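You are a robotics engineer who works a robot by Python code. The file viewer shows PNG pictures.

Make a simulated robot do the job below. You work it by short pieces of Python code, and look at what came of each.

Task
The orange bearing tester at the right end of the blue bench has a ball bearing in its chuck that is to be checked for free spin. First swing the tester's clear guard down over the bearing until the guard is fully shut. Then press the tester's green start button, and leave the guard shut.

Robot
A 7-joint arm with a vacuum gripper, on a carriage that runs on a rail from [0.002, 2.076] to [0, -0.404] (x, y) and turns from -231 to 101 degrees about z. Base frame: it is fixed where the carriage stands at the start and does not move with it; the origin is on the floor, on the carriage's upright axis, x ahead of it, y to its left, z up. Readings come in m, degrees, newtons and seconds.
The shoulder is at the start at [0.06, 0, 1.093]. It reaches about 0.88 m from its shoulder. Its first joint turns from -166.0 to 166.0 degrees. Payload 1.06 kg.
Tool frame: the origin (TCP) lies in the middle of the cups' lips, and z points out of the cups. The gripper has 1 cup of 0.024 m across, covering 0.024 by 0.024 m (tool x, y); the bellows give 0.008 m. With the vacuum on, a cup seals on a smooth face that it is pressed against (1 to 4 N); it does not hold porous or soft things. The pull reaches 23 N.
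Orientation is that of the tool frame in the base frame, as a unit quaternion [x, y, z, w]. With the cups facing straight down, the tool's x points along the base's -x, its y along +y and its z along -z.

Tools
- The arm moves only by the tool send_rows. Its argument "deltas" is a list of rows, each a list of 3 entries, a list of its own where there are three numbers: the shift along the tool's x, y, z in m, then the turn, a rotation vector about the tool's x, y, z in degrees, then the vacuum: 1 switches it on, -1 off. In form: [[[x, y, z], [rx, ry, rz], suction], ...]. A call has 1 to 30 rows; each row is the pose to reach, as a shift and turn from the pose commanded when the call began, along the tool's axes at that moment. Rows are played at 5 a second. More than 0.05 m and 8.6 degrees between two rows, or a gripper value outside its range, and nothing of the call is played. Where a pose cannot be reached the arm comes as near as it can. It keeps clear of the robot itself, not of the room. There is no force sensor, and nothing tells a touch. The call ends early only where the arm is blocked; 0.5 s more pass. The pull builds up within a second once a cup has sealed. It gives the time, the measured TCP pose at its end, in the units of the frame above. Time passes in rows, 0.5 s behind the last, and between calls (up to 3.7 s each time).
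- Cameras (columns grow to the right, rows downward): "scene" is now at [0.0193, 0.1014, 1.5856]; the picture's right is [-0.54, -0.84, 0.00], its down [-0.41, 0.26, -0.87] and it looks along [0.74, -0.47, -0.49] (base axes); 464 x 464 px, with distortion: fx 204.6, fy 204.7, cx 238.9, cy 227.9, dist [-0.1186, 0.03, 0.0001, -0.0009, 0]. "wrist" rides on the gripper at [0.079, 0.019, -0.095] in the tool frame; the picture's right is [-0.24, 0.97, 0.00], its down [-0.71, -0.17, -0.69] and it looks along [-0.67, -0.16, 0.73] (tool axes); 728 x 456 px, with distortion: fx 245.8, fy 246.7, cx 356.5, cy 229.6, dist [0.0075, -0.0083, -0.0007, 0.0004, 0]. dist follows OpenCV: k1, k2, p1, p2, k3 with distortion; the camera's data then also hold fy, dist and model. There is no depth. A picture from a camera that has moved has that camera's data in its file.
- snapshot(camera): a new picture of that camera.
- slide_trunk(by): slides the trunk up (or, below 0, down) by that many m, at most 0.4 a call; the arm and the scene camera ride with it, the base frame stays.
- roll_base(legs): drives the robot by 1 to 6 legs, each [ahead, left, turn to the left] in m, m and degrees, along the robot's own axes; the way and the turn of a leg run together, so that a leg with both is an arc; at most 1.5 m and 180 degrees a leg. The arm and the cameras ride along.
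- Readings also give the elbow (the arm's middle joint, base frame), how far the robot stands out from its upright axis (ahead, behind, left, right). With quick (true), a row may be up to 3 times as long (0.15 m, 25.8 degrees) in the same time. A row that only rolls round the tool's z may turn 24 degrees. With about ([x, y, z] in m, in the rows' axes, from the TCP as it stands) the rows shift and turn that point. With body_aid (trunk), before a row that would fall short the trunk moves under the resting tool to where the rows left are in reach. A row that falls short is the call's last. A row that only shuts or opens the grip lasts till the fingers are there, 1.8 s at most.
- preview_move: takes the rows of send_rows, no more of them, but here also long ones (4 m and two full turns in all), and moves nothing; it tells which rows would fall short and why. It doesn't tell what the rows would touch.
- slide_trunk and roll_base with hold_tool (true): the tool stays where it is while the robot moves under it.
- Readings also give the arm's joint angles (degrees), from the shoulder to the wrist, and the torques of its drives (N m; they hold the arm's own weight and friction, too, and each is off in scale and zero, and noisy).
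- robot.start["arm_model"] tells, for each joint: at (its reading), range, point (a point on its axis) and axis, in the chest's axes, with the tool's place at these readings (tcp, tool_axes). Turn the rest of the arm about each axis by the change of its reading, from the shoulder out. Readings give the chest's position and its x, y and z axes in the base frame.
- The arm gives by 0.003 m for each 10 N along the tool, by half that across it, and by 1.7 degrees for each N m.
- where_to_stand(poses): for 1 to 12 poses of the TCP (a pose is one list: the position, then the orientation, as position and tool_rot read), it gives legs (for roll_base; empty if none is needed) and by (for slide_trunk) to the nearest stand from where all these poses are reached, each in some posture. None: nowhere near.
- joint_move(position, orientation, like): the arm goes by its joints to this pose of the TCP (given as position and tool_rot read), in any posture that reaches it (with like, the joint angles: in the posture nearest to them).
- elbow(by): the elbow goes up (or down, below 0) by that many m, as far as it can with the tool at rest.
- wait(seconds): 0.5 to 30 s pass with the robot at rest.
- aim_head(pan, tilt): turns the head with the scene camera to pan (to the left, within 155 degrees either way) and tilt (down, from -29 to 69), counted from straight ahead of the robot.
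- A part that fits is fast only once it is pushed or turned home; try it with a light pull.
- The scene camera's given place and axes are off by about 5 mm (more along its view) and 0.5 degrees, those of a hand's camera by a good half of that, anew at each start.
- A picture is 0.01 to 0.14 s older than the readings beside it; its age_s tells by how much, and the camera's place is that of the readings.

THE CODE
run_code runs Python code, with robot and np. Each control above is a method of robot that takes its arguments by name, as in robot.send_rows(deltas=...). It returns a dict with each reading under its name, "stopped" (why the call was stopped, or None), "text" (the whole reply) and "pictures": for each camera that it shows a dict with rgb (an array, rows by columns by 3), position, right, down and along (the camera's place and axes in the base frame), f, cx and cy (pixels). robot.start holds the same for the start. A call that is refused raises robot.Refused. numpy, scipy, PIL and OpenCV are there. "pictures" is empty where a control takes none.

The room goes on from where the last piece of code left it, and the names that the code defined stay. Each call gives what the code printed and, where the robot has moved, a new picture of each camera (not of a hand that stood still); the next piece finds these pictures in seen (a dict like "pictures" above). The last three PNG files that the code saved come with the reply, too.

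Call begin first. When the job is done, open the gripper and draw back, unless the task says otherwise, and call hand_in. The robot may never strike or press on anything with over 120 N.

Request:
begin()

```text
The code runs in /workdir/runs/start0.
clock: 0.0
position: [0.1459, -0.3569, 1.2613]
tool_rot: [0.0, 1.0, 0.0, 0.0]
joint angles: [62.9, -3.1, -13.0, 93.6, -0.7, 89.4, -75.8]
joint torques: [0.01, -7.21, -0.05, -7.37, -0.02, 0.02, 0.0]
elbow: [0.06, -0.0216, 1.4254]
trunk travel left (down, up): [-0.5, 0.09]
robot x, y, heading: [-0.0017, 0.0018, -0.1]
stands out: [0.219, 0.223, 2.286, 0.614]
chest position: [0.0002, -0.001, 1.093]
chest axes: [[1.0, 0.0, 0.0], [0.0, 1.0, 0.0], [0.0, 0.0, 1.0]]
head pan, tilt: [-32.5, 29.0]
at 0 s; pictures: scene, wrist
```

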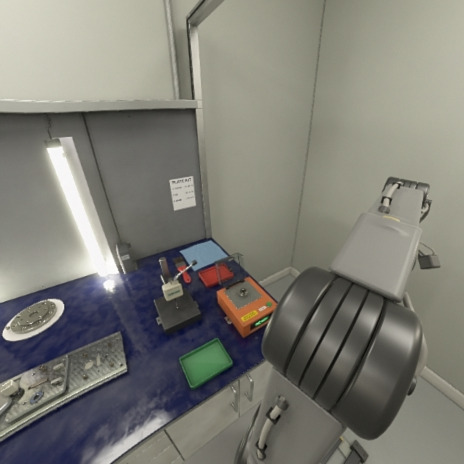

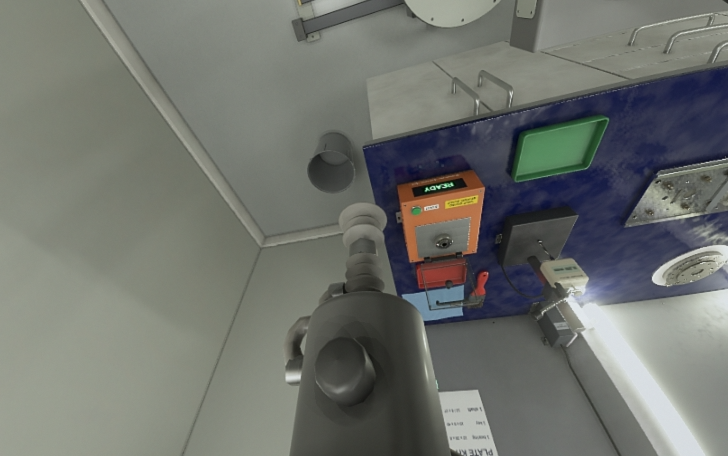

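```python
from PIL import Image
import cv2
s=robot.start
for k,v in s.items():
    if k not in('pictures','text'): print(k,v)
for c,p in s['pictures'].items():
    print(c,{k:v for k,v in p.items() if k!='rgb'})
def crop(p,box,sc,name):
    im=Image.fromarray(p['rgb']).crop(box)
    im=im.resize((int(im.width*sc),int(im.height*sc)),Image.BICUBIC); im.save(name)
crop(s['pictures']['scene'],(180,230,300,350),8,'a.png')
crop(s['pictures']['wrist'],(370,160,530,330),6,'b.png')
```

```text
stopped None
clock 0.0
position [0.1459, -0.3569, 1.2613]
tool_rot [0.0, 1.0, 0.0, 0.0]
joint angles [62.9, -3.1, -13.0, 93.6, -0.7, 89.4, -75.8]
joint torques [0.01, -7.21, -0.05, -7.37, -0.02, 0.02, 0.0]
elbow [0.06, -0.0216, 1.4254]
trunk travel left (down, up) [-0.5, 0.09]
robot x, y, heading [-0.0017, 0.0018, -0.1]
stands out [0.219, 0.223, 2.286, 0.614]
chest position [0.0002, -0.001, 1.093]
chest axes [[1.0, 0.0, 0.0], [0.0, 1.0, 0.0], [0.0, 0.0, 1.0]]
head pan, tilt [-32.5, 29.0]
arm_model {'at': [62.88, -3.06, -12.97, 93.58, -0.69, 89.39, -75.82], 'range': [[-164.0, 164.0], [-84.0, 118.0], [-147.0, 147.0], [2.0, 147.0], [-164.0, 164.0], [-115.0, 115.0], [-172.0, 172.0]], 'point': [[0.06, 0.0, -0.1637], [0.06, 0.0, 0.0], [0.0576, 0.0047, 0.0993], [0.061, -0.0201, 0.3328], [0.0879, -0.1284, 0.3686], [0.1458, -0.3576, 0.3661], [0.1458, -0.3576, 0.2961]], 'axis': [[0.0, 0.0, -1.0], [0.89, 0.4559, 0.0], [-0.0243, 0.0474, 0.9986], [0.9695, 0.2448, 0.012], [0.2449, -0.9695, -0.0106], [0.9695, 0.2449, 0.0], [0.0, 0.0, -1.0]], 'slides': [False, False, False, False, False, False, False], 'tcp': [0.1458, -0.3576, 0.1681], 'tool_axes': [[-1.0, 0.0, 0.0], [0.0, 1.0, 0.0], [0.0, 0.0, -1.0]]}
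scene {'position': array([0.0193, 0.1014, 1.5856]), 'right': array([-0.5372, -0.8435,  0.    ]), 'down': array([-0.4095,  0.2608, -0.8743]), 'along': array([ 0.7374, -0.4696, -0.4855]), 'f': 204.6, 'cx': 238.9, 'cy': 227.9, 'fy': 204.7, 'dist': array([-1.186e-01,  3.000e-02,  1.000e-04, -9.000e-04,  0.000e+00]), 'model': 'radial', 'age_s': 0.027}
wrist {'position': array([ 0.0655, -0.3393,  1.3545]), 'right': array([ 0.2345,  0.9721, -0.    ]), 'down': array([ 0.7079, -0.1707,  0.6854]), 'along': array([ 0.6663, -0.1607, -0.7281]), 'f': 245.8, 'cx': 356.5, 'cy': 229.6, 'fy': 246.7, 'dist': array([ 0.0075, -0.0083, -0.0007,  0.0004,  0.    ]), 'model': 'radial', 'age_s': 0.02}
at 0 s; pictures: a.png, b.png
```

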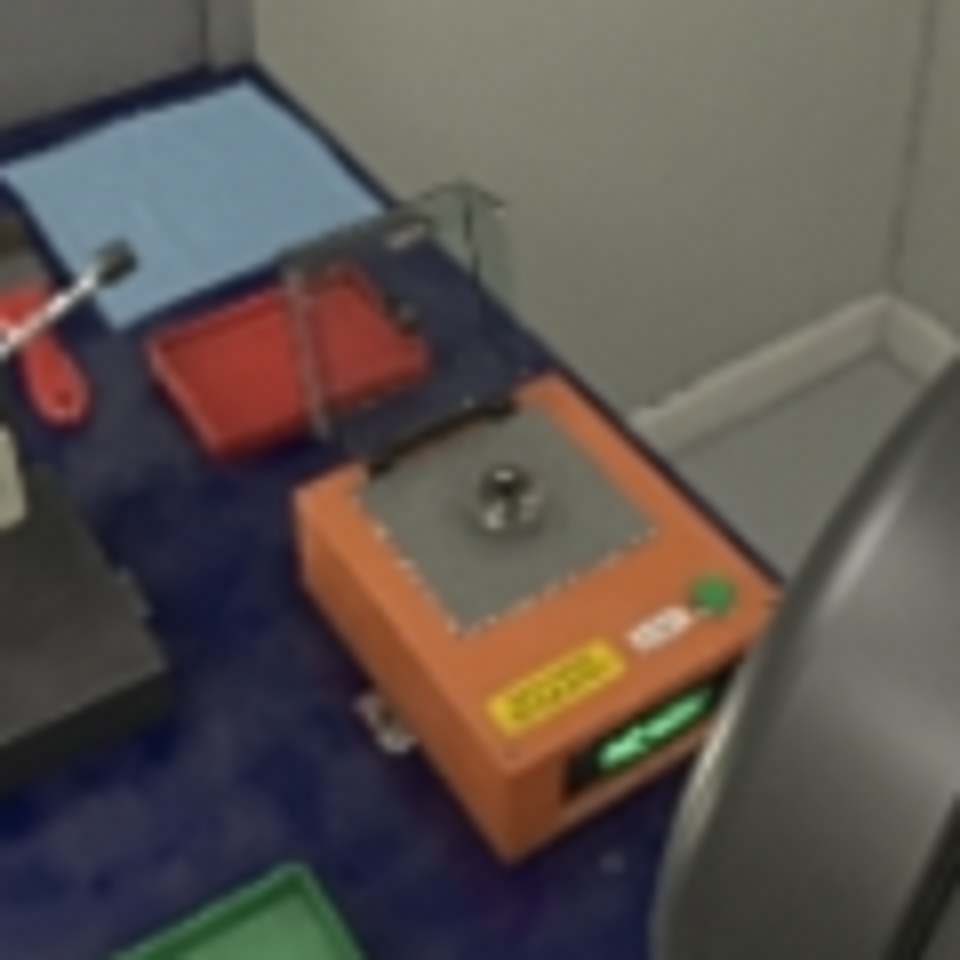

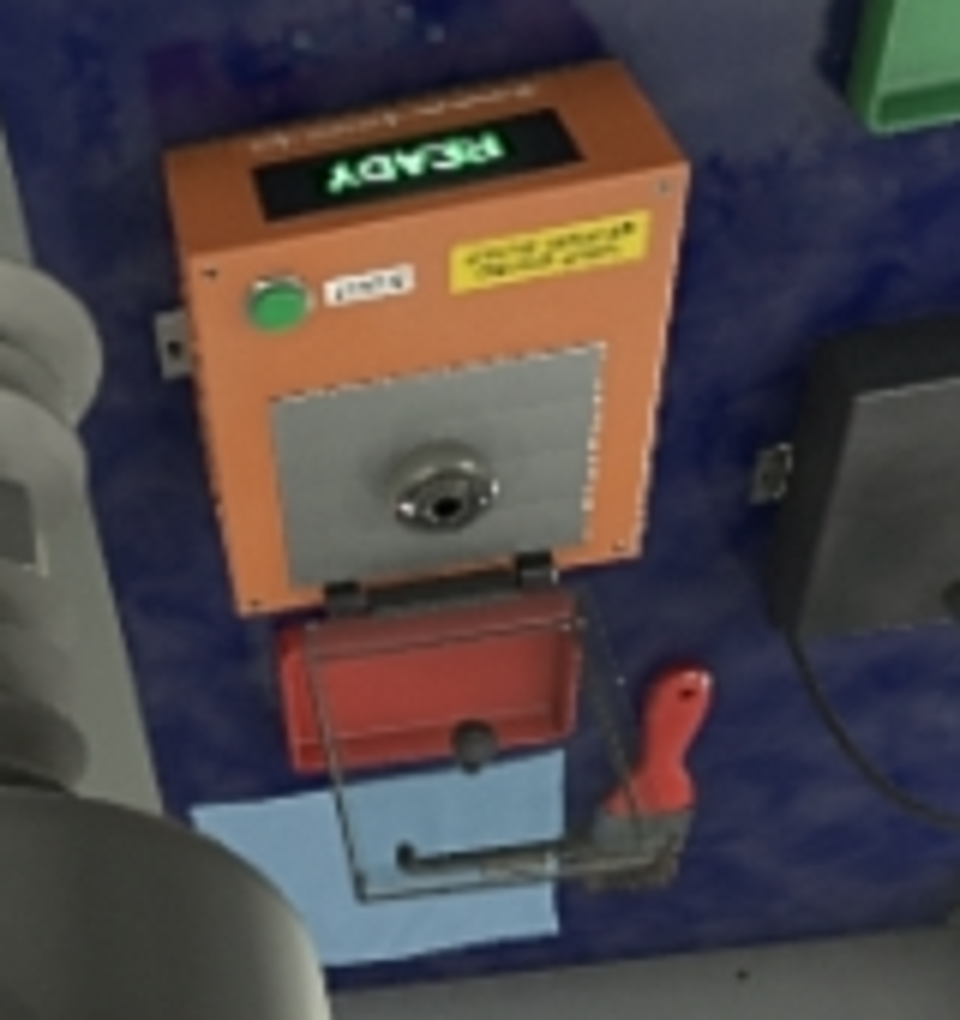

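```python
from scipy.spatial.transform import Rotation as R
np.set_printoptions(precision=4,suppress=True)
def Kof(p): return np.array([[p['f'],0,p['cx']],[0,p['fy'],p['cy']],[0,0,1.]])
def ray(p,uv):
    n=cv2.undistortPointsIter(np.array([[uv]],float),Kof(p),np.array(p['dist'],float),None,None,(3,100,1e-9))[0,0]
    d=n[0]*np.array(p['right'])+n[1]*np.array(p['down'])+np.array(p['along'])
    return np.array(p['position']),d/np.linalg.norm(d)
def proj(p,X):
    X=np.atleast_2d(X)-np.array(p['position'])
    Rm=np.array([p['right'],p['down'],p['along']])
    c=X@Rm.T
    return cv2.projectPoints(c,np.zeros(3),np.zeros(3),Kof(p),np.array(p['dist'],float))[0][:,0]
def tri(obs):
    A=np.zeros((3,3));b=np.zeros(3)
    rs=[ray(p,uv) for p,uv in obs]
    for o,d in rs:
        M=np.eye(3)-np.outer(d,d);A+=M;b+=M@o
    X=np.linalg.solve(A,b)
    return X,[round(float(np.linalg.norm(np.cross(X-o,d))),4) for o,d in rs]
def onz(p,uv,z):
    o,d=ray(p,uv);return o+d*(z-o[2])/d[2]
def cp(xy,org,sc): return (org[0]+(xy[0]+.5)/sc-.5,org[1]+(xy[1]+.5)/sc-.5)
S0=s['pictures']['scene'];W0=s['pictures']['wrist']
pts={'button':((711,594),(276,305)),'FL':((510,768),(688,163)),'BL':((297,492),(640,555)),'BR':((555,374),(238,615)),'FLbot':((510,862),(615,60)),'bearing':((505,480),(446,505)),'plateFL':((460,632),(605,345)),'plateFR':((658,528),(272,402)),'knob':((403,315),(473,745))}
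for k,(a,b) in pts.items():
    print(k,*tri([(S0,cp(a,(180,230),8)),(W0,cp(b,(370,160),6))]))
```

```text
button [ 0.4209 -0.2931  0.9368] [0.0012, 0.0012]
FL [ 0.393  -0.1552  0.9363] [0.0009, 0.0009]
BL [ 0.5943 -0.1528  0.9357] [0.0018, 0.0018]
BR [ 0.5978 -0.3221  0.9334] [0.0015, 0.0015]
FLbot [ 0.3927 -0.1554  0.866 ] [0.0026, 0.0026]
bearing [ 0.5233 -0.2383  0.9562] [0.0005, 0.0005]
plateFL [ 0.4688 -0.1763  0.9368] [0.0011, 0.0011]
plateFR [ 0.4699 -0.2981  0.9358] [0.0008, 0.0008]
knob [ 0.6241 -0.2373  0.9979] [0.0015, 0.0015]
at 0 s; pictures: none, as the robot has not moved
```

```python
print('floor corner',onz(W0,(262,246),0), onz(S0,(291,274),0))
print('bench FR',onz(W0,(363,147),0.866),'bench back',onz(W0,(440,322),0.866),onz(S0,(210,238),0.866))
print('guard top corners',tri([(S0,cp((465,183),(180,230),8)),(W0,cp((362,897),(370,160),6))]))
crop(S0,(90,150,330,390),4,'a.png')
crop(W0,(370,160,650,400),4,'b.png')
```

```text
floor corner [ 1.3025 -1.4222  0.    ] [ 1.188  -1.3518 -0.    ]
bench FR [ 0.2879 -0.3791  0.866 ] bench back [ 1.1126 -0.2304  0.866 ] [ 1.0988 -0.3576  0.866 ]
guard top corners (array([ 0.6505, -0.2942,  1.0466]), [0.0001, 0.0001])
at 0 s; pictures: a.png, b.png
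```

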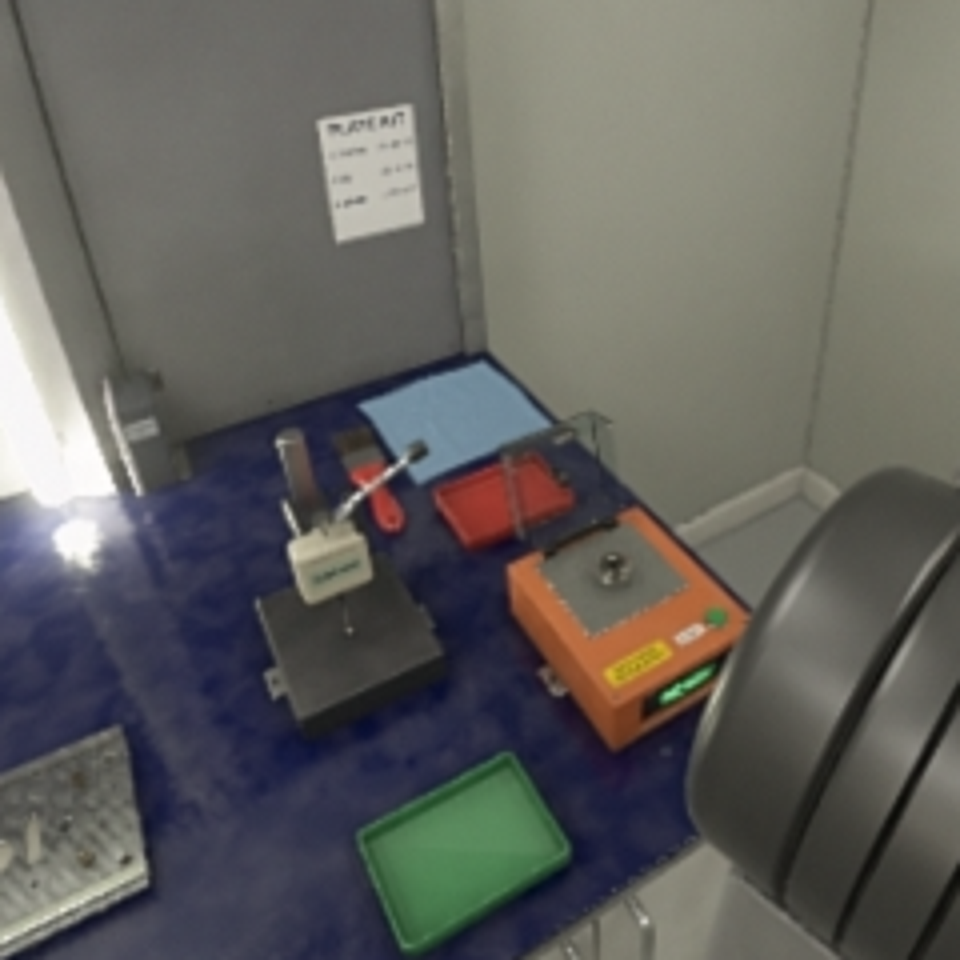

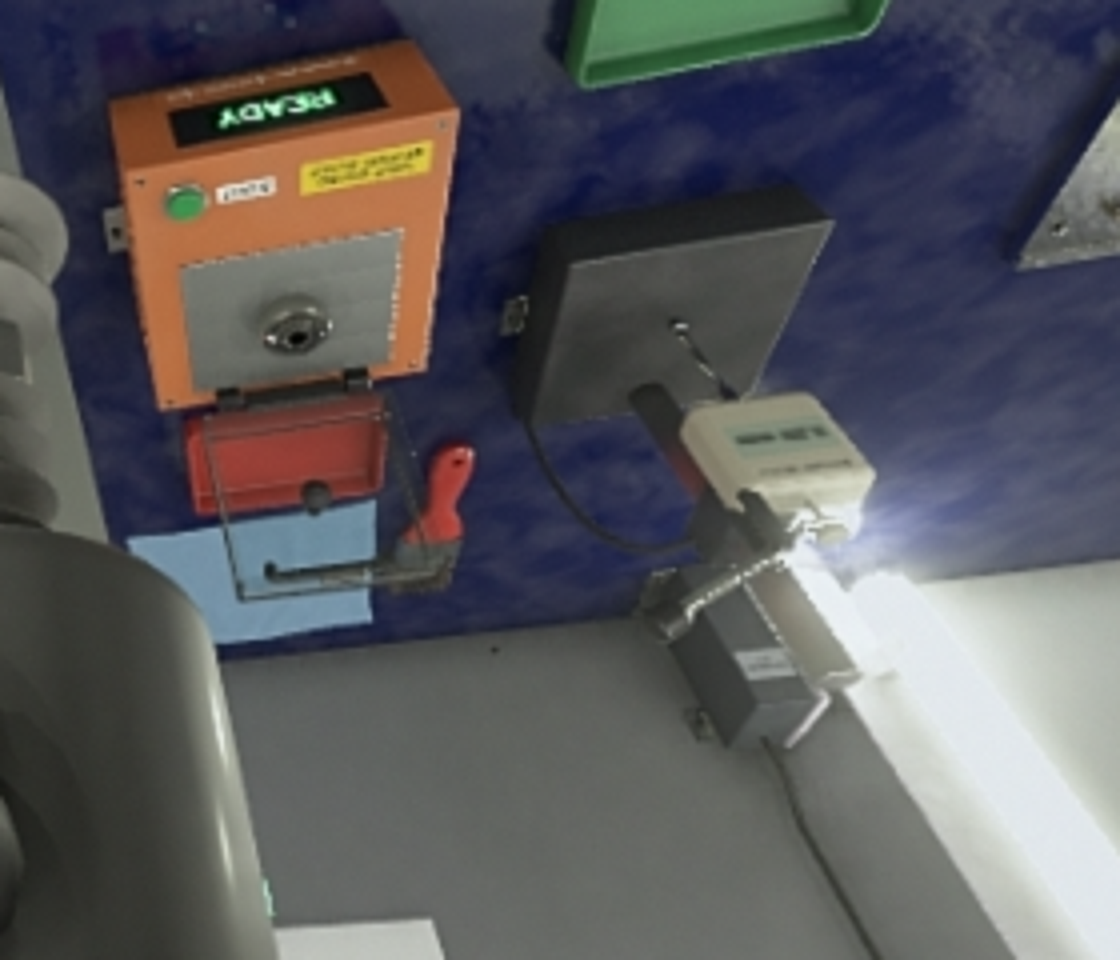

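```python
from scipy.spatial.transform import Slerp
cur={'p':np.array(s['position']),'R':R.from_quat(s['tool_rot'])}
def rows_to(way,suction=-1,step=0.04,astep=7):
    p0,R0=cur['p'],cur['R'];rows=[];pp,RR=p0,R0
    for p,Rr in way:
        p=np.array(p,float)
        n=int(max(1,np.ceil(np.linalg.norm(p-pp)/step-1e-6),np.ceil(np.degrees((RR.inv()*Rr).magnitude())/astep-1e-6)))
        sl=Slerp([0,1],R.concatenate([RR,Rr]))
        for i in range(1,n+1):
            t=i/n;q=pp+(p-pp)*t;Rq=sl(t)
            rows.append([R0.inv().apply(q-p0).tolist(),np.degrees((R0.inv()*Rq).as_rotvec()).tolist(),suction])
        pp,RR=p,Rr
    return rows
def show(r):
    print({k:r[k] for k in('stopped','clock','position','tool_rot','joint angles','joint torques','elbow') if k in r})
def go(way,suction=-1,step=0.04,astep=7,**kw):
    rows=rows_to(way,suction,step,astep)
    r=robot.send_rows(deltas=rows,**kw)
    show(r)
    p,Rr=way[-1]
    err=np.linalg.norm(np.array(r['position'])-p)
    if r['stopped'] or err>0.006:
        print('!! short',err,r['text'])
        cur['p']=np.array(r['position']);cur['R']=R.from_quat(r['tool_rot'])
    else:
        cur['p']=np.array(p,float);cur['R']=Rr
    return r
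def prev(way,step=0.04,astep=7):
    r=robot.preview_move(deltas=rows_to(way,-1,step,astep));print(r['text'])
DOWN=R.from_quat([0,1,0,0])
def yaw(a): return R.from_euler('z',a,degrees=True)*DOWN
prev([((0.3,-0.36,1.22),DOWN),((0.45,-0.34,1.12),DOWN)])
r=go([((0.3,-0.36,1.22),DOWN),((0.45,-0.34,1.12),DOWN)])
print(r['text'])
```

```text
every row is in reach
{'stopped': None, 'clock': 2.3, 'position': [0.4508, -0.3413, 1.1209], 'tool_rot': [0.0, 1.0, 0.0, -0.001], 'joint angles': [40.9, 25.1, -0.2, 80.6, 0.0, 74.4, -41.1], 'joint torques': [0.33, -14.11, 0.04, -7.1, 0.08, -0.05, -0.03], 'elbow': [0.1872, -0.1125, 1.3762]}
clock: 2.3
position: [0.4508, -0.3413, 1.1209]
tool_rot: [0.0, 1.0, 0.0, -0.001]
joint angles: [40.9, 25.1, -0.2, 80.6, 0.0, 74.4, -41.1]
joint torques: [0.33, -14.11, 0.04, -7.1, 0.08, -0.05, -0.03]
elbow: [0.1872, -0.1125, 1.3762]
joints allow a turn about the tool's z of: [250.0, -140.0]
trunk travel left (down, up): [-0.5, 0.09]
robot x, y, heading: [-0.0017, 0.0018, -0.1]
stands out: [0.504, 0.223, 2.286, 0.614]
chest position: [-0.0001, -0.0009, 1.093]
chest axes: [[1.0, 0.0, 0.0003], [0.0, 1.0, -0.0001], [-0.0003, 0.0001, 1.0]]
head pan, tilt: [-32.5, 29.0]
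at 2 s; pictures: scene, wrist
```

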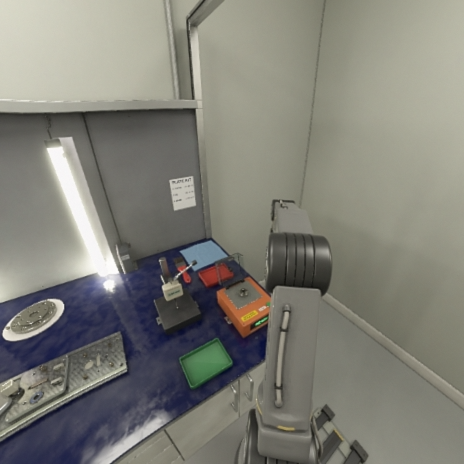

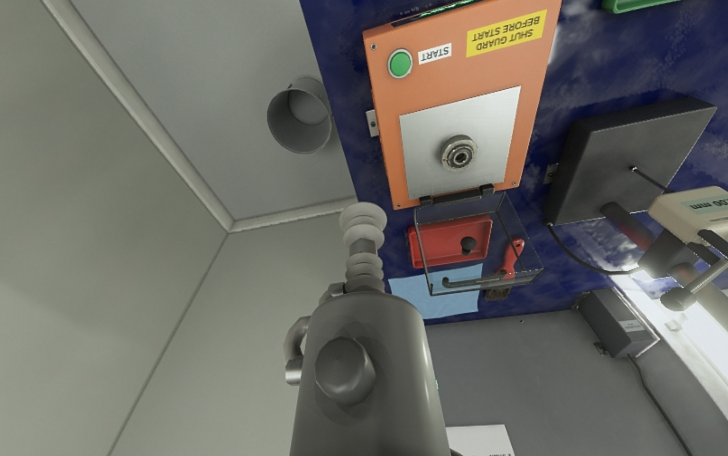

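```python
W1=seen['wrist'];S1=seen['scene']
crop(W1,(390,160,560,320),6,'a.png')
way=[((0.5,-0.42,1.12),yaw(30)),((0.60,-0.42,1.06),yaw(90))]
prev(way)
r=go(way)
W2=r['pictures'].get('wrist') or robot.snapshot(camera='wrist')['pictures']['wrist']
```

```text
would fall short: row 12, 13, 14 (row 12: the arm is stretched; short by 0.012 m and 6.0 degrees; no clear posture reaches the last pose from here; it does with the tool turned by [0.0, -30.0, 0.0] degrees about the base axes; with body_aid the robot looks for a place from which the rows are in reach)
{'stopped': None, 'clock': 5.2, 'position': [0.5667, -0.4198, 1.0783], 'tool_rot': [-0.574, 0.819, 0.002, 0.0], 'joint angles': [40.6, 69.5, 9.2, 10.0, -8.7, 100.8, -108.9], 'joint torques': [-0.1, -21.02, 0.07, -6.76, -0.02, -0.08, -0.01], 'elbow': [0.307, -0.2066, 1.1789]}
!! short 0.03799763150513462 clock: 5.2
position: [0.5667, -0.4198, 1.0783]
tool_rot: [-0.574, 0.819, 0.002, 0.0]
joint angles: [40.6, 69.5, 9.2, 10.0, -8.7, 100.8, -108.9]
joint torques: [-0.1, -21.02, 0.07, -6.76, -0.02, -0.08, -0.01]
elbow: [0.307, -0.2066, 1.1789]
out of reach, approached as far as the arm can: row 12 (row 12: the arm is stretched; short by 0.014 m and 7.0 degrees)
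joints allow a turn about the tool's z of: [280.0, -60.0]
trunk travel left (down, up): [-0.5, 0.09]
robot x, y, heading: [-0.0017, 0.0018, -0.1]
stands out: [0.62, 0.223, 2.286, 0.614]
chest position: [-0.0004, -0.0002, 1.0942]
chest axes: [[1.0, 0.0, -0.0001], [0.0, 1.0, 0.0], [0.0001, 0.0, 1.0]]
head pan, tilt: [-32.5, 29.0]
at 5 s; pictures: scene, wrist, a.png
```

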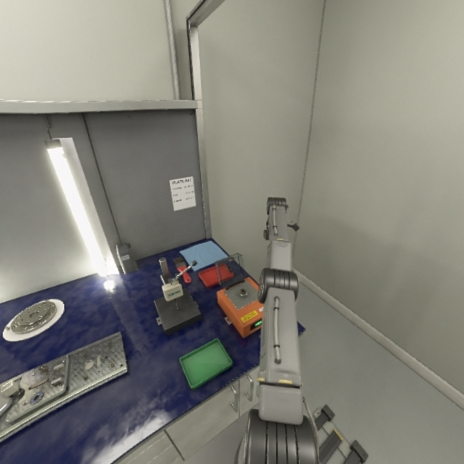

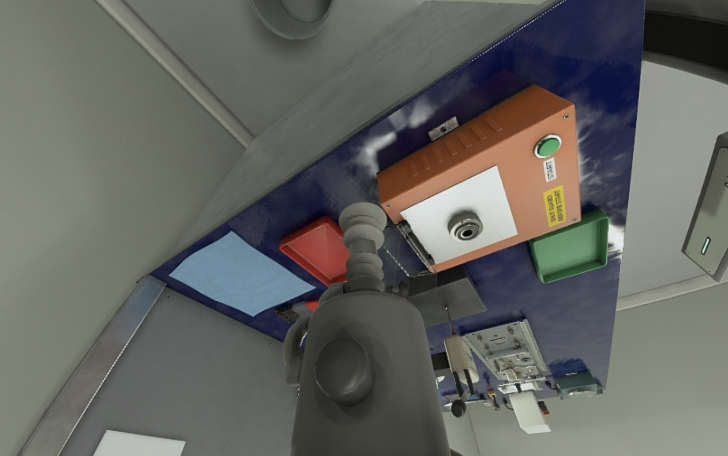

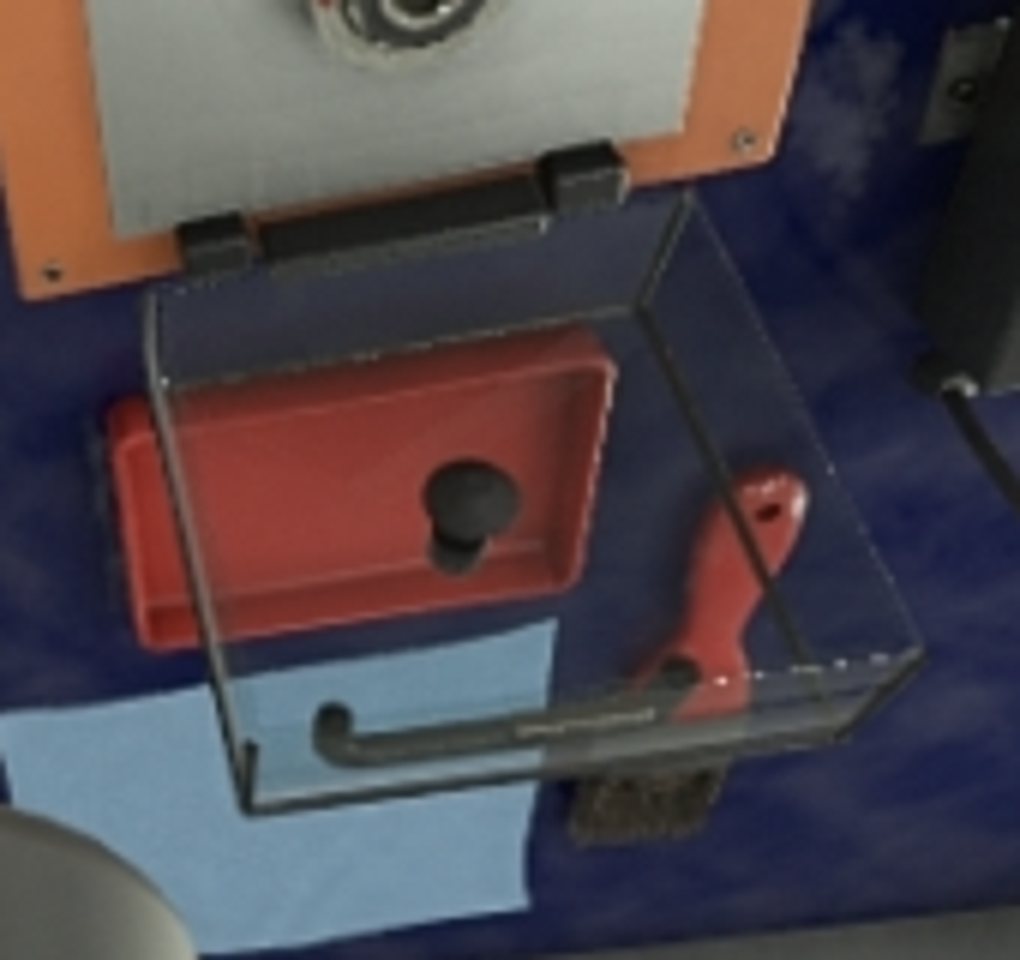

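```python
r=go([((0.45,-0.40,1.15),yaw(70))])
W3=r['pictures'].get('wrist')
r=robot.roll_base(legs=[[0,-0.33,0]],hold_tool=True)
print(r['text'])
cur['p']=np.array(r['position']);cur['R']=R.from_quat(r['tool_rot'])
r=robot.aim_head(pan=-5,tilt=45)
prev([((0.68,-0.42,1.08),yaw(90))])
```

```text
{'stopped': None, 'clock': 6.6, 'position': [0.4511, -0.3998, 1.1502], 'tool_rot': [-0.574, 0.819, -0.002, 0.003], 'joint angles': [53.1, 32.8, 12.4, 64.6, -6.6, 82.9, -111.9], 'joint torques': [-0.08, -15.51, 0.55, -7.39, -0.09, 0.06, -0.01], 'elbow': [0.1927, -0.1602, 1.3537]}
clock: 13.8
position: [0.4515, -0.3912, 1.1494]
tool_rot: [-0.577, 0.817, -0.003, 0.002]
joint angles: [32.7, 3.4, 23.4, 105.3, -1.5, 71.3, -78.8]
joint torques: [-0.31, -8.32, 0.17, -7.57, -0.06, 0.05, 0.05]
elbow: [0.1127, -0.3414, 1.4206]
trunk travel left (down, up): [-0.501, 0.089]
robot x, y, heading: [-0.0023, -0.325, 0.3]
stands out: [0.494, 0.223, 2.611, 0.291]
chest position: [-0.0004, -0.3254, 1.0929]
chest axes: [[1.0, 0.0078, -0.0001], [-0.0078, 1.0, -0.0001], [0.0001, 0.0001, 1.0]]
head pan, tilt: [-32.5, 29.0]
every row is in reach
at 15 s; pictures: scene, wrist
```

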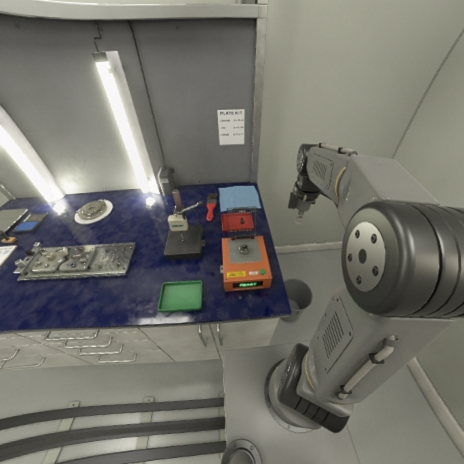

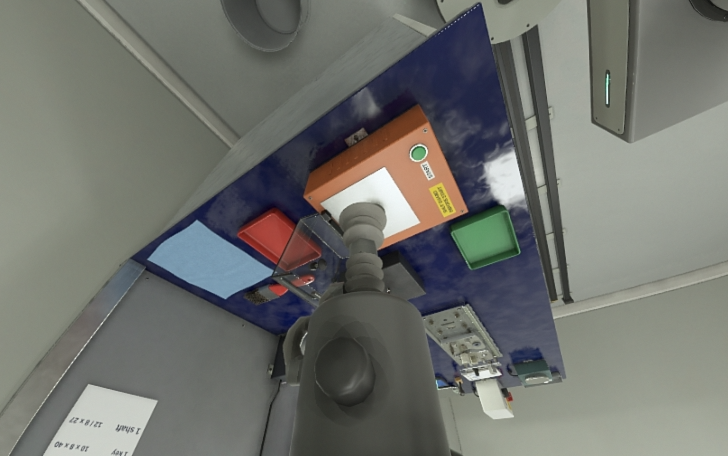

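```python
W4=seen['wrist'];S4=seen['scene']
r=robot.roll_base(legs=[[0,-0.065,0]],hold_tool=True)
print(r['text'])
cur['p']=np.array(r['position']);cur['R']=R.from_quat(r['tool_rot'])
def side(phi,tilt=0):
    # tool z = +Y (tilted down by tilt), tool x up, rolled by phi about +Y (phi>0: x leans to +X)
    M=R.from_matrix(np.array([[0,0,1],[1,0,0],[0,1,0]]).T.astype(float))
    return R.from_euler('y',phi,degrees=True)*R.from_euler('x',-tilt,degrees=True)*M
print(side(0).as_matrix(), side(0,90).as_matrix(), yaw(90).as_matrix())
for ph in (0,50):
    prev([((0.55,-0.42,1.1),side(ph,45)),((0.6,-0.38,1.0),side(ph))])
```

```text
clock: 16.9
position: [0.4506, -0.3916, 1.1502]
tool_rot: [-0.577, 0.817, -0.003, 0.002]
joint angles: [27.3, 2.5, 27.3, 106.4, -1.3, 71.2, -69.6]
joint torques: [-0.14, -7.48, 0.16, -7.58, 0.0, 0.05, -0.05]
elbow: [0.1093, -0.394, 1.4226]
trunk travel left (down, up): [-0.501, 0.089]
robot x, y, heading: [-0.0011, -0.3859, 0.5]
stands out: [0.493, 0.223, 2.675, 0.227]
chest position: [0.0001, -0.3892, 1.0931]
chest axes: [[1.0, 0.0078, -0.0001], [-0.0078, 1.0, 0.0002], [0.0001, -0.0002, 1.0]]
head pan, tilt: [-5.0, 45.0]
[[0. 1. 0.]
 [0. 0. 1.]
 [1. 0. 0.]] [[ 0.  1.  0.]
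 [ 1.  0.  0.]
 [ 0.  0. -1.]] [[-0. -1.  0.]
 [-1.  0.  0.]
 [-0.  0. -1.]]
Traceback (most recent call last):
  File "code7", line 12, in <module>
    prev([((0.55,-0.42,1.1),side(ph,45)),((0.6,-0.38,1.0),side(ph))])
    ~~~~^^^^^^^^^^^^^^^^^^^^^^^^^^^^^^^^^^^^^^^^^^^^^^^^^^^^^^^^^^^^^
  File "code4", line 30, in prev
    r=robot.preview_move(deltas=rows_to(way,-1,step,astep));print(r['text'])
Refused: the rows must be a list of 1 to 30 entries
at 17 s; pictures: scene, wrist
```

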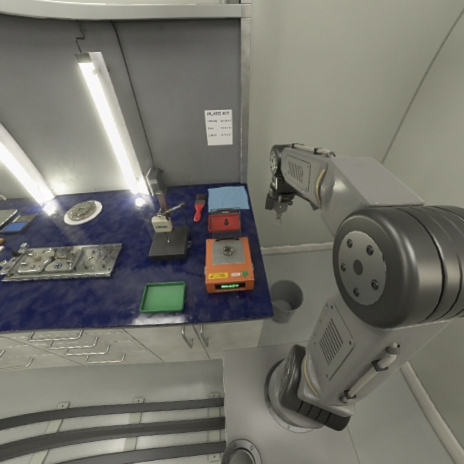

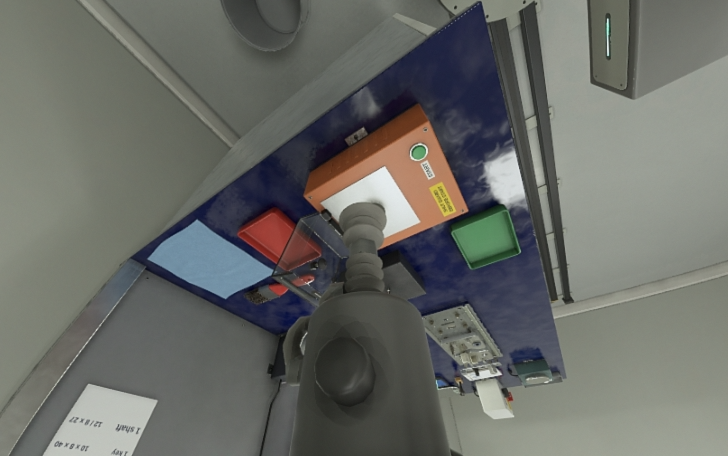

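```python
def wr(r): return r['pictures'].get('wrist') or robot.snapshot(camera='wrist')['pictures']['wrist']
S5=seen['scene']
r=go([((0.53,-0.40,1.03),yaw(95))]); W5=wr(r)
r=go([((0.6,-0.42,1.04),yaw(100)),((0.68,-0.40,1.03),yaw(100))]); W6=wr(r)
Image.fromarray(W5['rgb']).rotate(180).resize((1456,912),Image.BICUBIC).save('a.png')
Image.fromarray(W6['rgb']).rotate(180).resize((1456,912),Image.BICUBIC).save('b.png')
```

```text
{'stopped': None, 'clock': 18.2, 'position': [0.5304, -0.3968, 1.0305], 'tool_rot': [0.738, -0.675, 0.0, 0.0], 'joint angles': [23.9, 24.1, 27.6, 101.3, -13.0, 57.8, -86.0], 'joint torques': [0.26, -12.62, 1.39, -6.45, 0.06, -0.06, 0.03], 'elbow': [0.2195, -0.4381, 1.3833]}
{'stopped': None, 'clock': 19.7, 'position': [0.6809, -0.399, 1.0292], 'tool_rot': [0.764, -0.645, -0.001, 0.001], 'joint angles': [13.2, 51.4, 24.5, 55.6, -19.5, 76.7, -91.8], 'joint torques': [-0.11, -18.5, 1.9, -6.6, -0.05, -0.07, 0.04], 'elbow': [0.3363, -0.4364, 1.2726]}
at 20 s; pictures: scene, wrist, a.png, b.png
```

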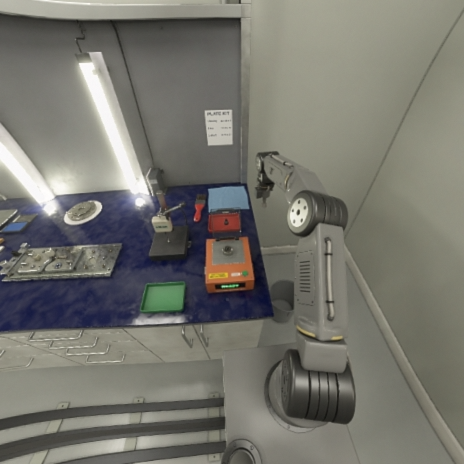

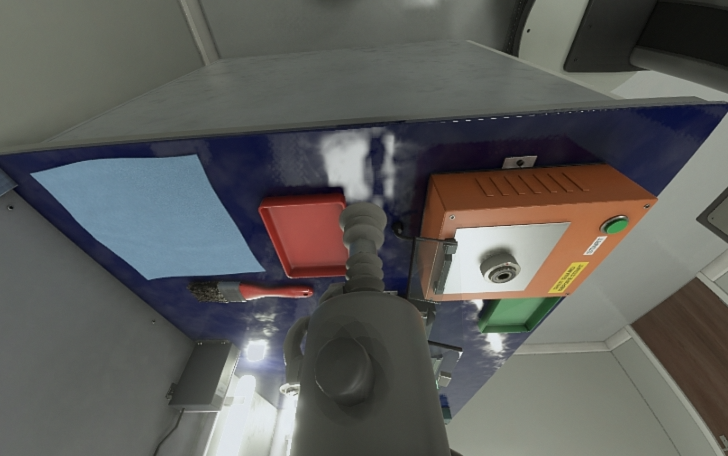

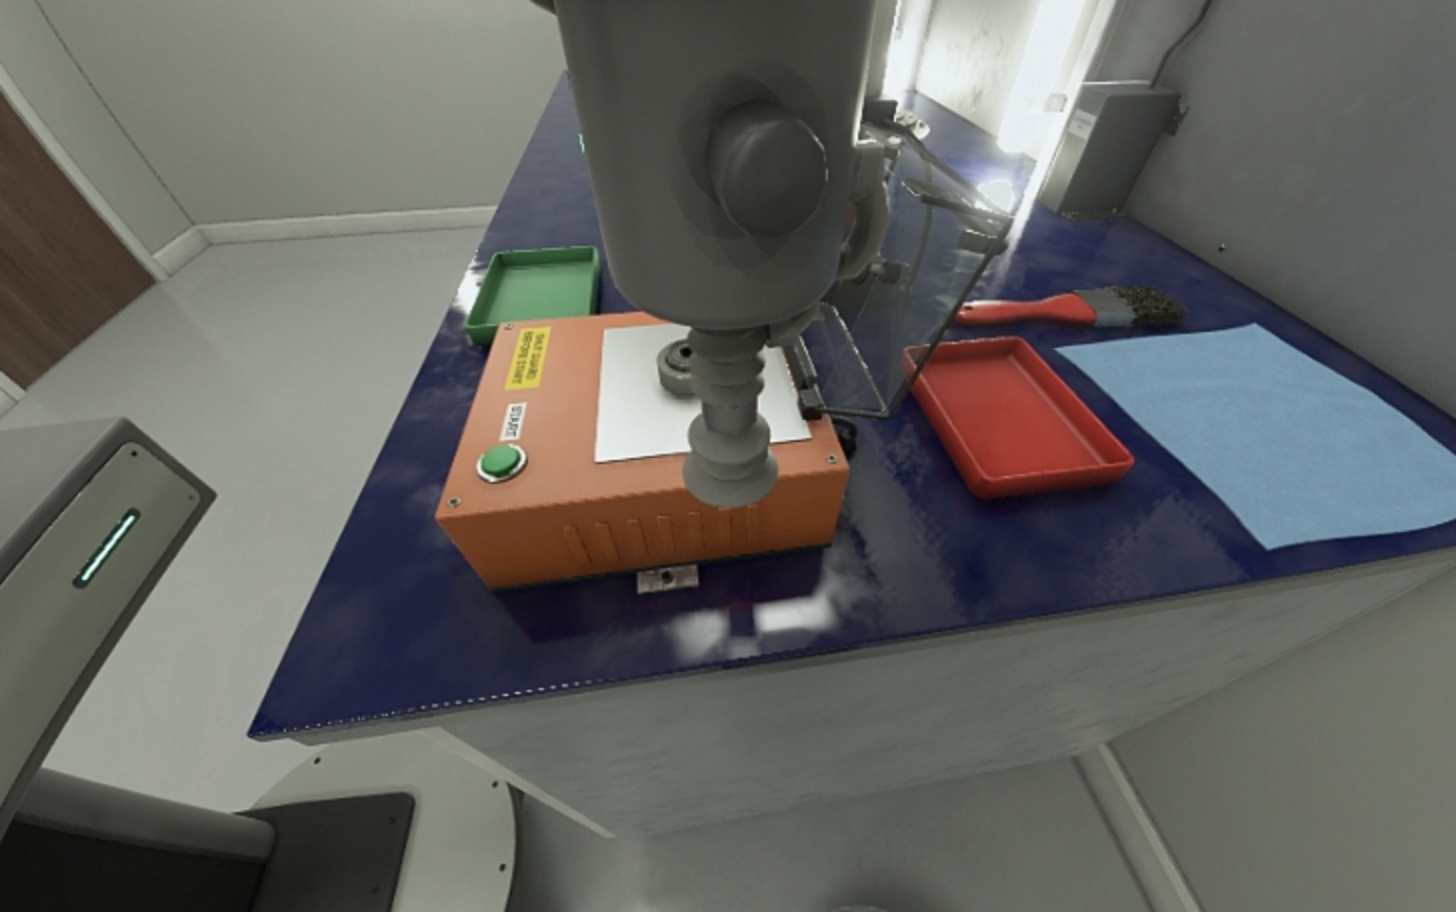

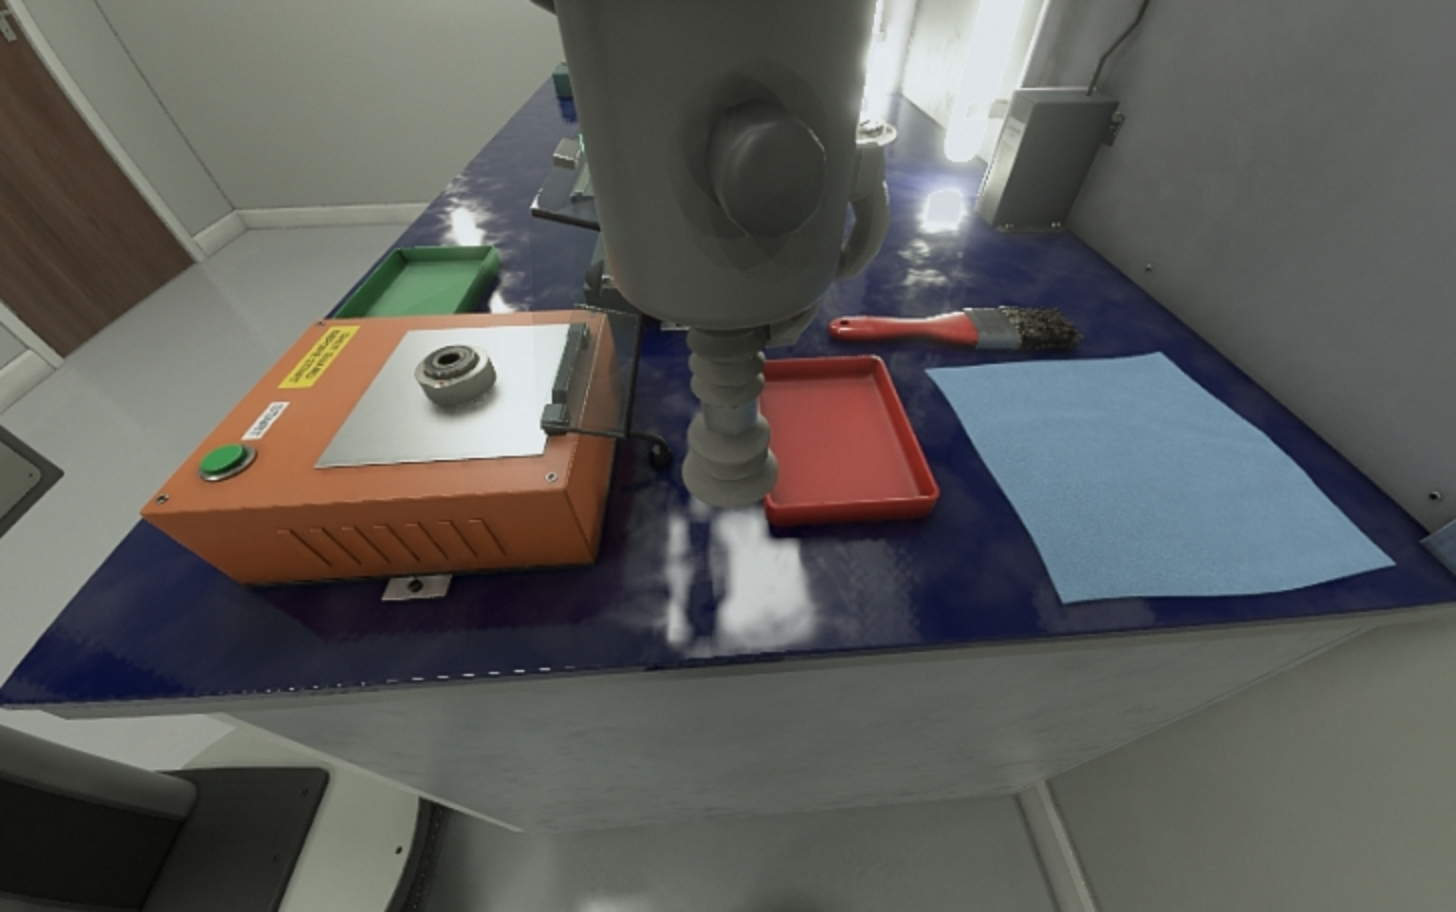

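```python
def prevl(way):
    r=robot.preview_move(deltas=rows_to(way,-1,0.12,20));print(r['text'])
def side(phi,tilt=0):
    M=R.from_matrix(np.array([[0,0,1],[1,0,0],[0,1,0]]).T.astype(float))
    return R.from_euler('x',-tilt,degrees=True)*R.from_euler('y',phi,degrees=True)*M
way=[((0.55,-0.45,1.10),yaw(10)),((0.55,-0.45,1.10),side(-30,60)),((0.58,-0.42,1.02),side(0,15)),((0.62,-0.36,1.03),side(105,0)),((0.63,-0.30,1.03),side(105,0)),((0.57,-0.30,1.03),side(60,0)),((0.49,-0.30,0.96),side(0,0))]
prevl(way)
```

```text
would fall short: row 12, 13, 14, 15, 16, 17, 21, 22, 23, 24, 25 (row 12: joint 2, 7 at its end (1 is at the shoulder); short by 0.005 m and 60.0 degrees; another posture of the arm reaches the last pose; with body_aid the robot looks for a place from which the rows are in reach)
at 20 s; pictures: scene, wrist
```

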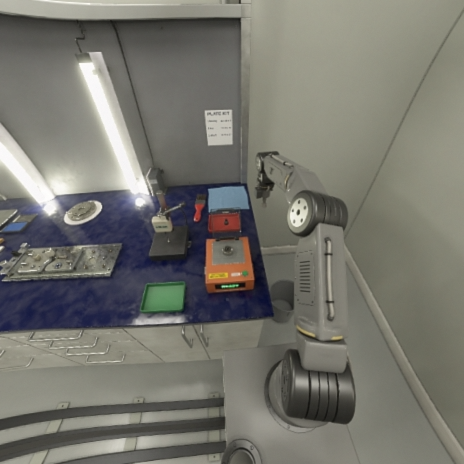

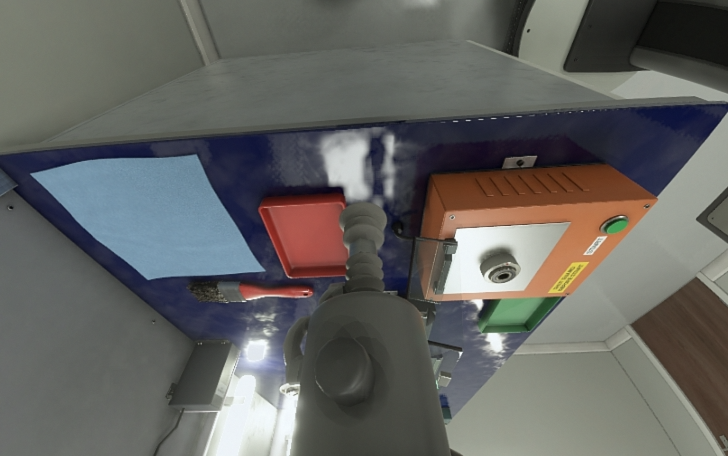

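```python
for p0 in (60,45,20):
    way=[((0.55,-0.45,1.10),yaw(10)),((0.55,-0.45,1.10),side(-50,60)),((0.58,-0.42,1.02),side(-20,15)),((0.62,-0.36,1.03),side(p0,0)),((0.63,-0.30,1.03),side(p0,0)),((0.57,-0.30,1.03),side(p0-45,0)),((0.49,-0.30,0.96),side(p0-105,0))]
    prevl(way)
```

```text
would fall short: row 12, 13, 14, 15, 16, 17, 18, 19, 20, 21, 22 (row 12: joint 2, 7 at its end (1 is at the shoulder); short by 0.002 m and 63.0 degrees; another posture of the arm reaches the last pose; with body_aid the robot looks for a place from which the rows are in reach)
would fall short: row 12, 13, 14, 15, 16, 17, 18, 19, 20 (row 12: joint 2, 7 at its end (1 is at the shoulder); short by 0.003 m and 63.0 degrees; another posture of the arm reaches the last pose; with body_aid the robot looks for a place from which the rows are in reach)
would fall short: row 12, 13, 14, 15, 16, 17 (row 12: joint 2, 7 at its end (1 is at the shoulder); short by 0.004 m and 65.0 degrees; another posture of the arm reaches the last pose; with body_aid the robot looks for a place from which the rows are in reach)
at 20 s; pictures: scene, wrist
```

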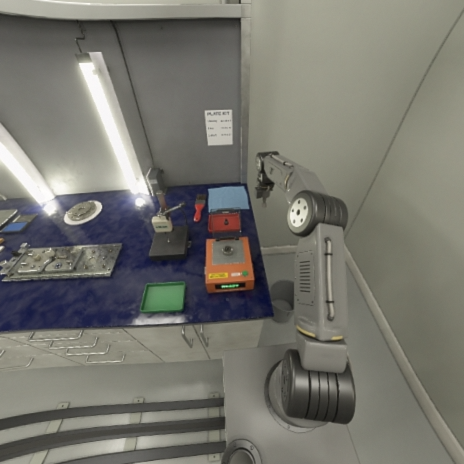

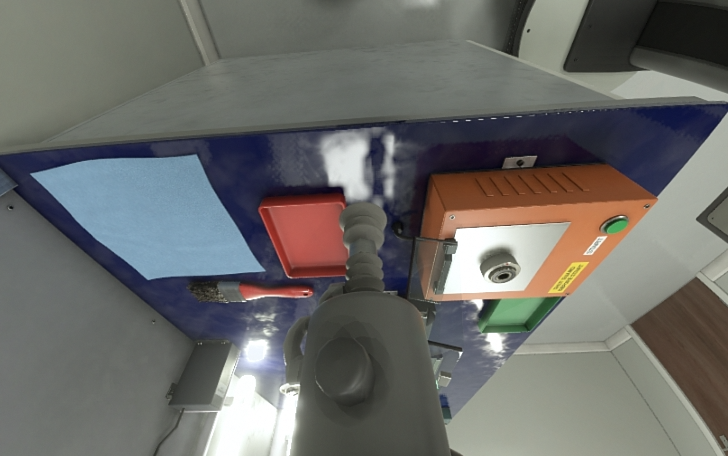

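```python
from scipy.optimize import least_squares
am=s['arm_model']
def fk(q,chest=np.array([0,-0.3892,1.093]),full=False):
    Rr=np.eye(3);t=np.zeros(3);pts=[]
    for i in range(7):
        a=np.array(am['axis'][i]);a=a/np.linalg.norm(a);p=np.array(am['point'][i])
        pts.append(Rr@p+t+chest)
        Ri=R.from_rotvec(a*np.radians(q[i]-am['at'][i])).as_matrix()
        t=Rr@(p-Ri@p)+t;Rr=Rr@Ri
    P=Rr@np.array(am['tcp'])+t+chest;M=Rr@np.array(am['tool_axes']).T
    return (P,M,pts) if full else (P,M)
print(fk([13.2, 51.4, 24.5, 55.6, -19.5, 76.7, -91.8]), yaw(100).as_matrix())
lo,hi=np.array(am['range']).T
def ik(p,Rr,q0,w=0.0005,**kw):
    def f(q):
        P,M=fk(q,**kw);return np.r_[(P-p)*100,(R.from_matrix(M).inv()*Rr).as_rotvec()*20,(q-q0)*w]
    o=least_squares(f,np.clip(q0,lo+.1,hi-.1),bounds=(lo,hi));return o.x,np.linalg.norm(o.fun[:6])
q=np.array([13.2, 51.4, 24.5, 55.6, -19.5, 76.7, -91.8])
way=[((0.55,-0.45,1.10),yaw(10)),((0.55,-0.45,1.10),side(-50,60)),((0.58,-0.42,1.02),side(-20,15)),((0.62,-0.36,1.03),side(45,0)),((0.63,-0.30,1.03),side(45,0)),((0.57,-0.30,1.03),side(0,0)),((0.49,-0.30,0.96),side(-60,0))]
for p,Rr in way:
    q,e=ik(np.array(p),Rr,q);print(q.round(),round(e,3),fk(q,full=True)[2][3])
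```

```text
(array([ 0.68  , -0.4059,  1.0278]), array([[ 0.1602, -0.9871, -0.0045],
       [-0.9871, -0.1602, -0.0009],
       [ 0.0002,  0.0046, -1.    ]])) [[ 0.1736 -0.9848  0.    ]
 [-0.9848 -0.1736  0.    ]
 [-0.      0.     -1.    ]]
[ 14.  22.   9.  89.  -3.  69. -14.] 0.0 [ 0.2132 -0.4213  1.3874]
[23. 27.  7. 86. 26. 78. 15.] 0.0 [ 0.2285 -0.4562  1.3728]
[33. 52. 15. 81. 54. 90. 28.] 0.0 [ 0.302  -0.5358  1.2693]
[27. 60. 16. 74. 67. 95. 94.] 0.0 [ 0.3361 -0.5166  1.2297]
[22. 59. 18. 75. 70. 89. 94.] 0.0 [ 0.3449 -0.4924  1.2322]
[29. 52. 23. 92. 67. 85. 41.] 0.0 [ 0.3148 -0.5138  1.2683]
[ 40.  57.  30. 107.  60.  76. -32.] 0.0 [ 0.2995 -0.5639  1.2456]
at 20 s; pictures: none, as the robot has not moved
```

```python
r=go([((0.62,-0.45,1.10),yaw(80)),((0.55,-0.45,1.10),yaw(10))])
way=[((0.55,-0.45,1.10),side(-50,60)),((0.58,-0.42,1.02),side(-20,15))]
prevl(way)
r=go(way); W7=wr(r)
way=[((0.62,-0.36,1.03),side(60,0)),((0.63,-0.30,1.03),side(60,0)),((0.57,-0.30,1.03),side(15,0)),((0.49,-0.30,0.96),side(-50,0))]
prevl(way)
```

```text
{'stopped': None, 'clock': 22.8, 'position': [0.5512, -0.4493, 1.099], 'tool_rot': [-0.085, 0.996, 0.0, -0.002], 'joint angles': [15.2, 22.0, 9.8, 89.3, -3.9, 69.1, -13.9], 'joint torques': [-0.36, -13.5, 0.31, -7.18, 0.05, 0.05, 0.0], 'elbow': [0.2122, -0.4231, 1.3881]}
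every row is in reach
{'stopped': None, 'clock': 26.6, 'position': [0.5805, -0.419, 1.0204], 'tool_rot': [0.456, 0.65, 0.498, -0.348], 'joint angles': [33.5, 52.2, 15.2, 80.2, 54.3, 90.0, 27.9], 'joint torques': [0.34, -17.56, 1.99, -5.46, 0.62, 0.42, -0.05], 'elbow': [0.3033, -0.5319, 1.2693]}
every row is in reach
at 27 s; pictures: scene, wrist
```

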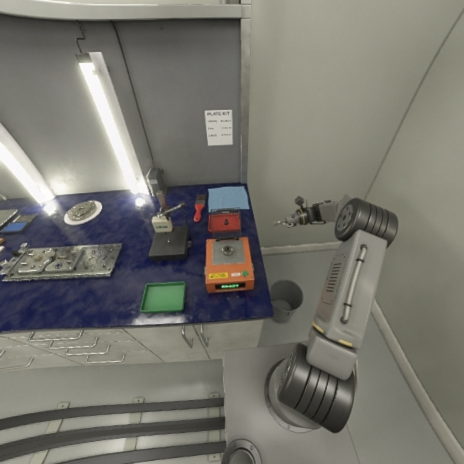

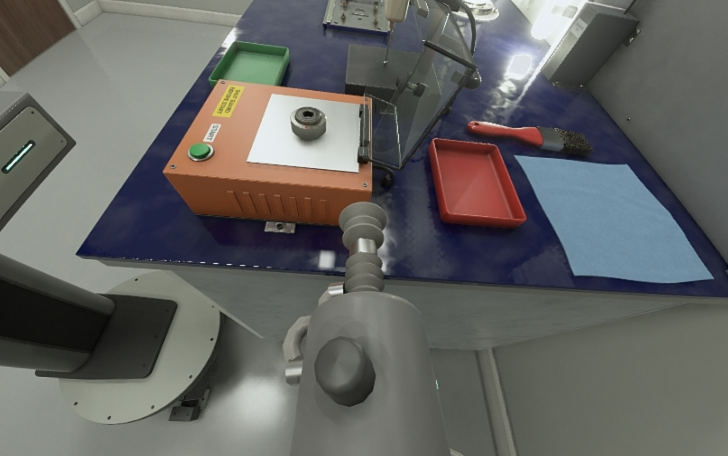

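```python
r=go([((0.57,-0.35,1.03),side(0,0))]); W8=wr(r)
r=go([((0.62,-0.345,1.03),side(55,0))]); W9=wr(r)
crop(W7,(340,0,500,190),6,'a.png')
Image.fromarray(W8['rgb']).resize((1456,912),Image.BICUBIC).save('b.png')
Image.fromarray(W9['rgb']).resize((1456,912),Image.BICUBIC).save('c.png')
```

```text
{'stopped': None, 'clock': 27.9, 'position': [0.5688, -0.3498, 1.0293], 'tool_rot': [-0.5, -0.498, -0.5, 0.502], 'joint angles': [31.8, 53.3, 19.7, 88.8, 65.5, 91.0, 42.4], 'joint torques': [0.25, -16.87, 2.47, -5.24, 0.47, 0.62, -0.05], 'elbow': [0.31, -0.5287, 1.2647]}
{'stopped': None, 'clock': 29.9, 'position': [0.6214, -0.3442, 1.0286], 'tool_rot': [-0.674, -0.212, -0.213, 0.675], 'joint angles': [25.1, 59.3, 14.9, 74.4, 69.3, 94.0, 103.4], 'joint torques': [0.25, -18.7, 2.14, -5.56, 0.62, 0.44, -0.06], 'elbow': [0.3417, -0.5026, 1.2323]}
at 30 s; pictures: scene, wrist, a.png, b.png, c.png
```

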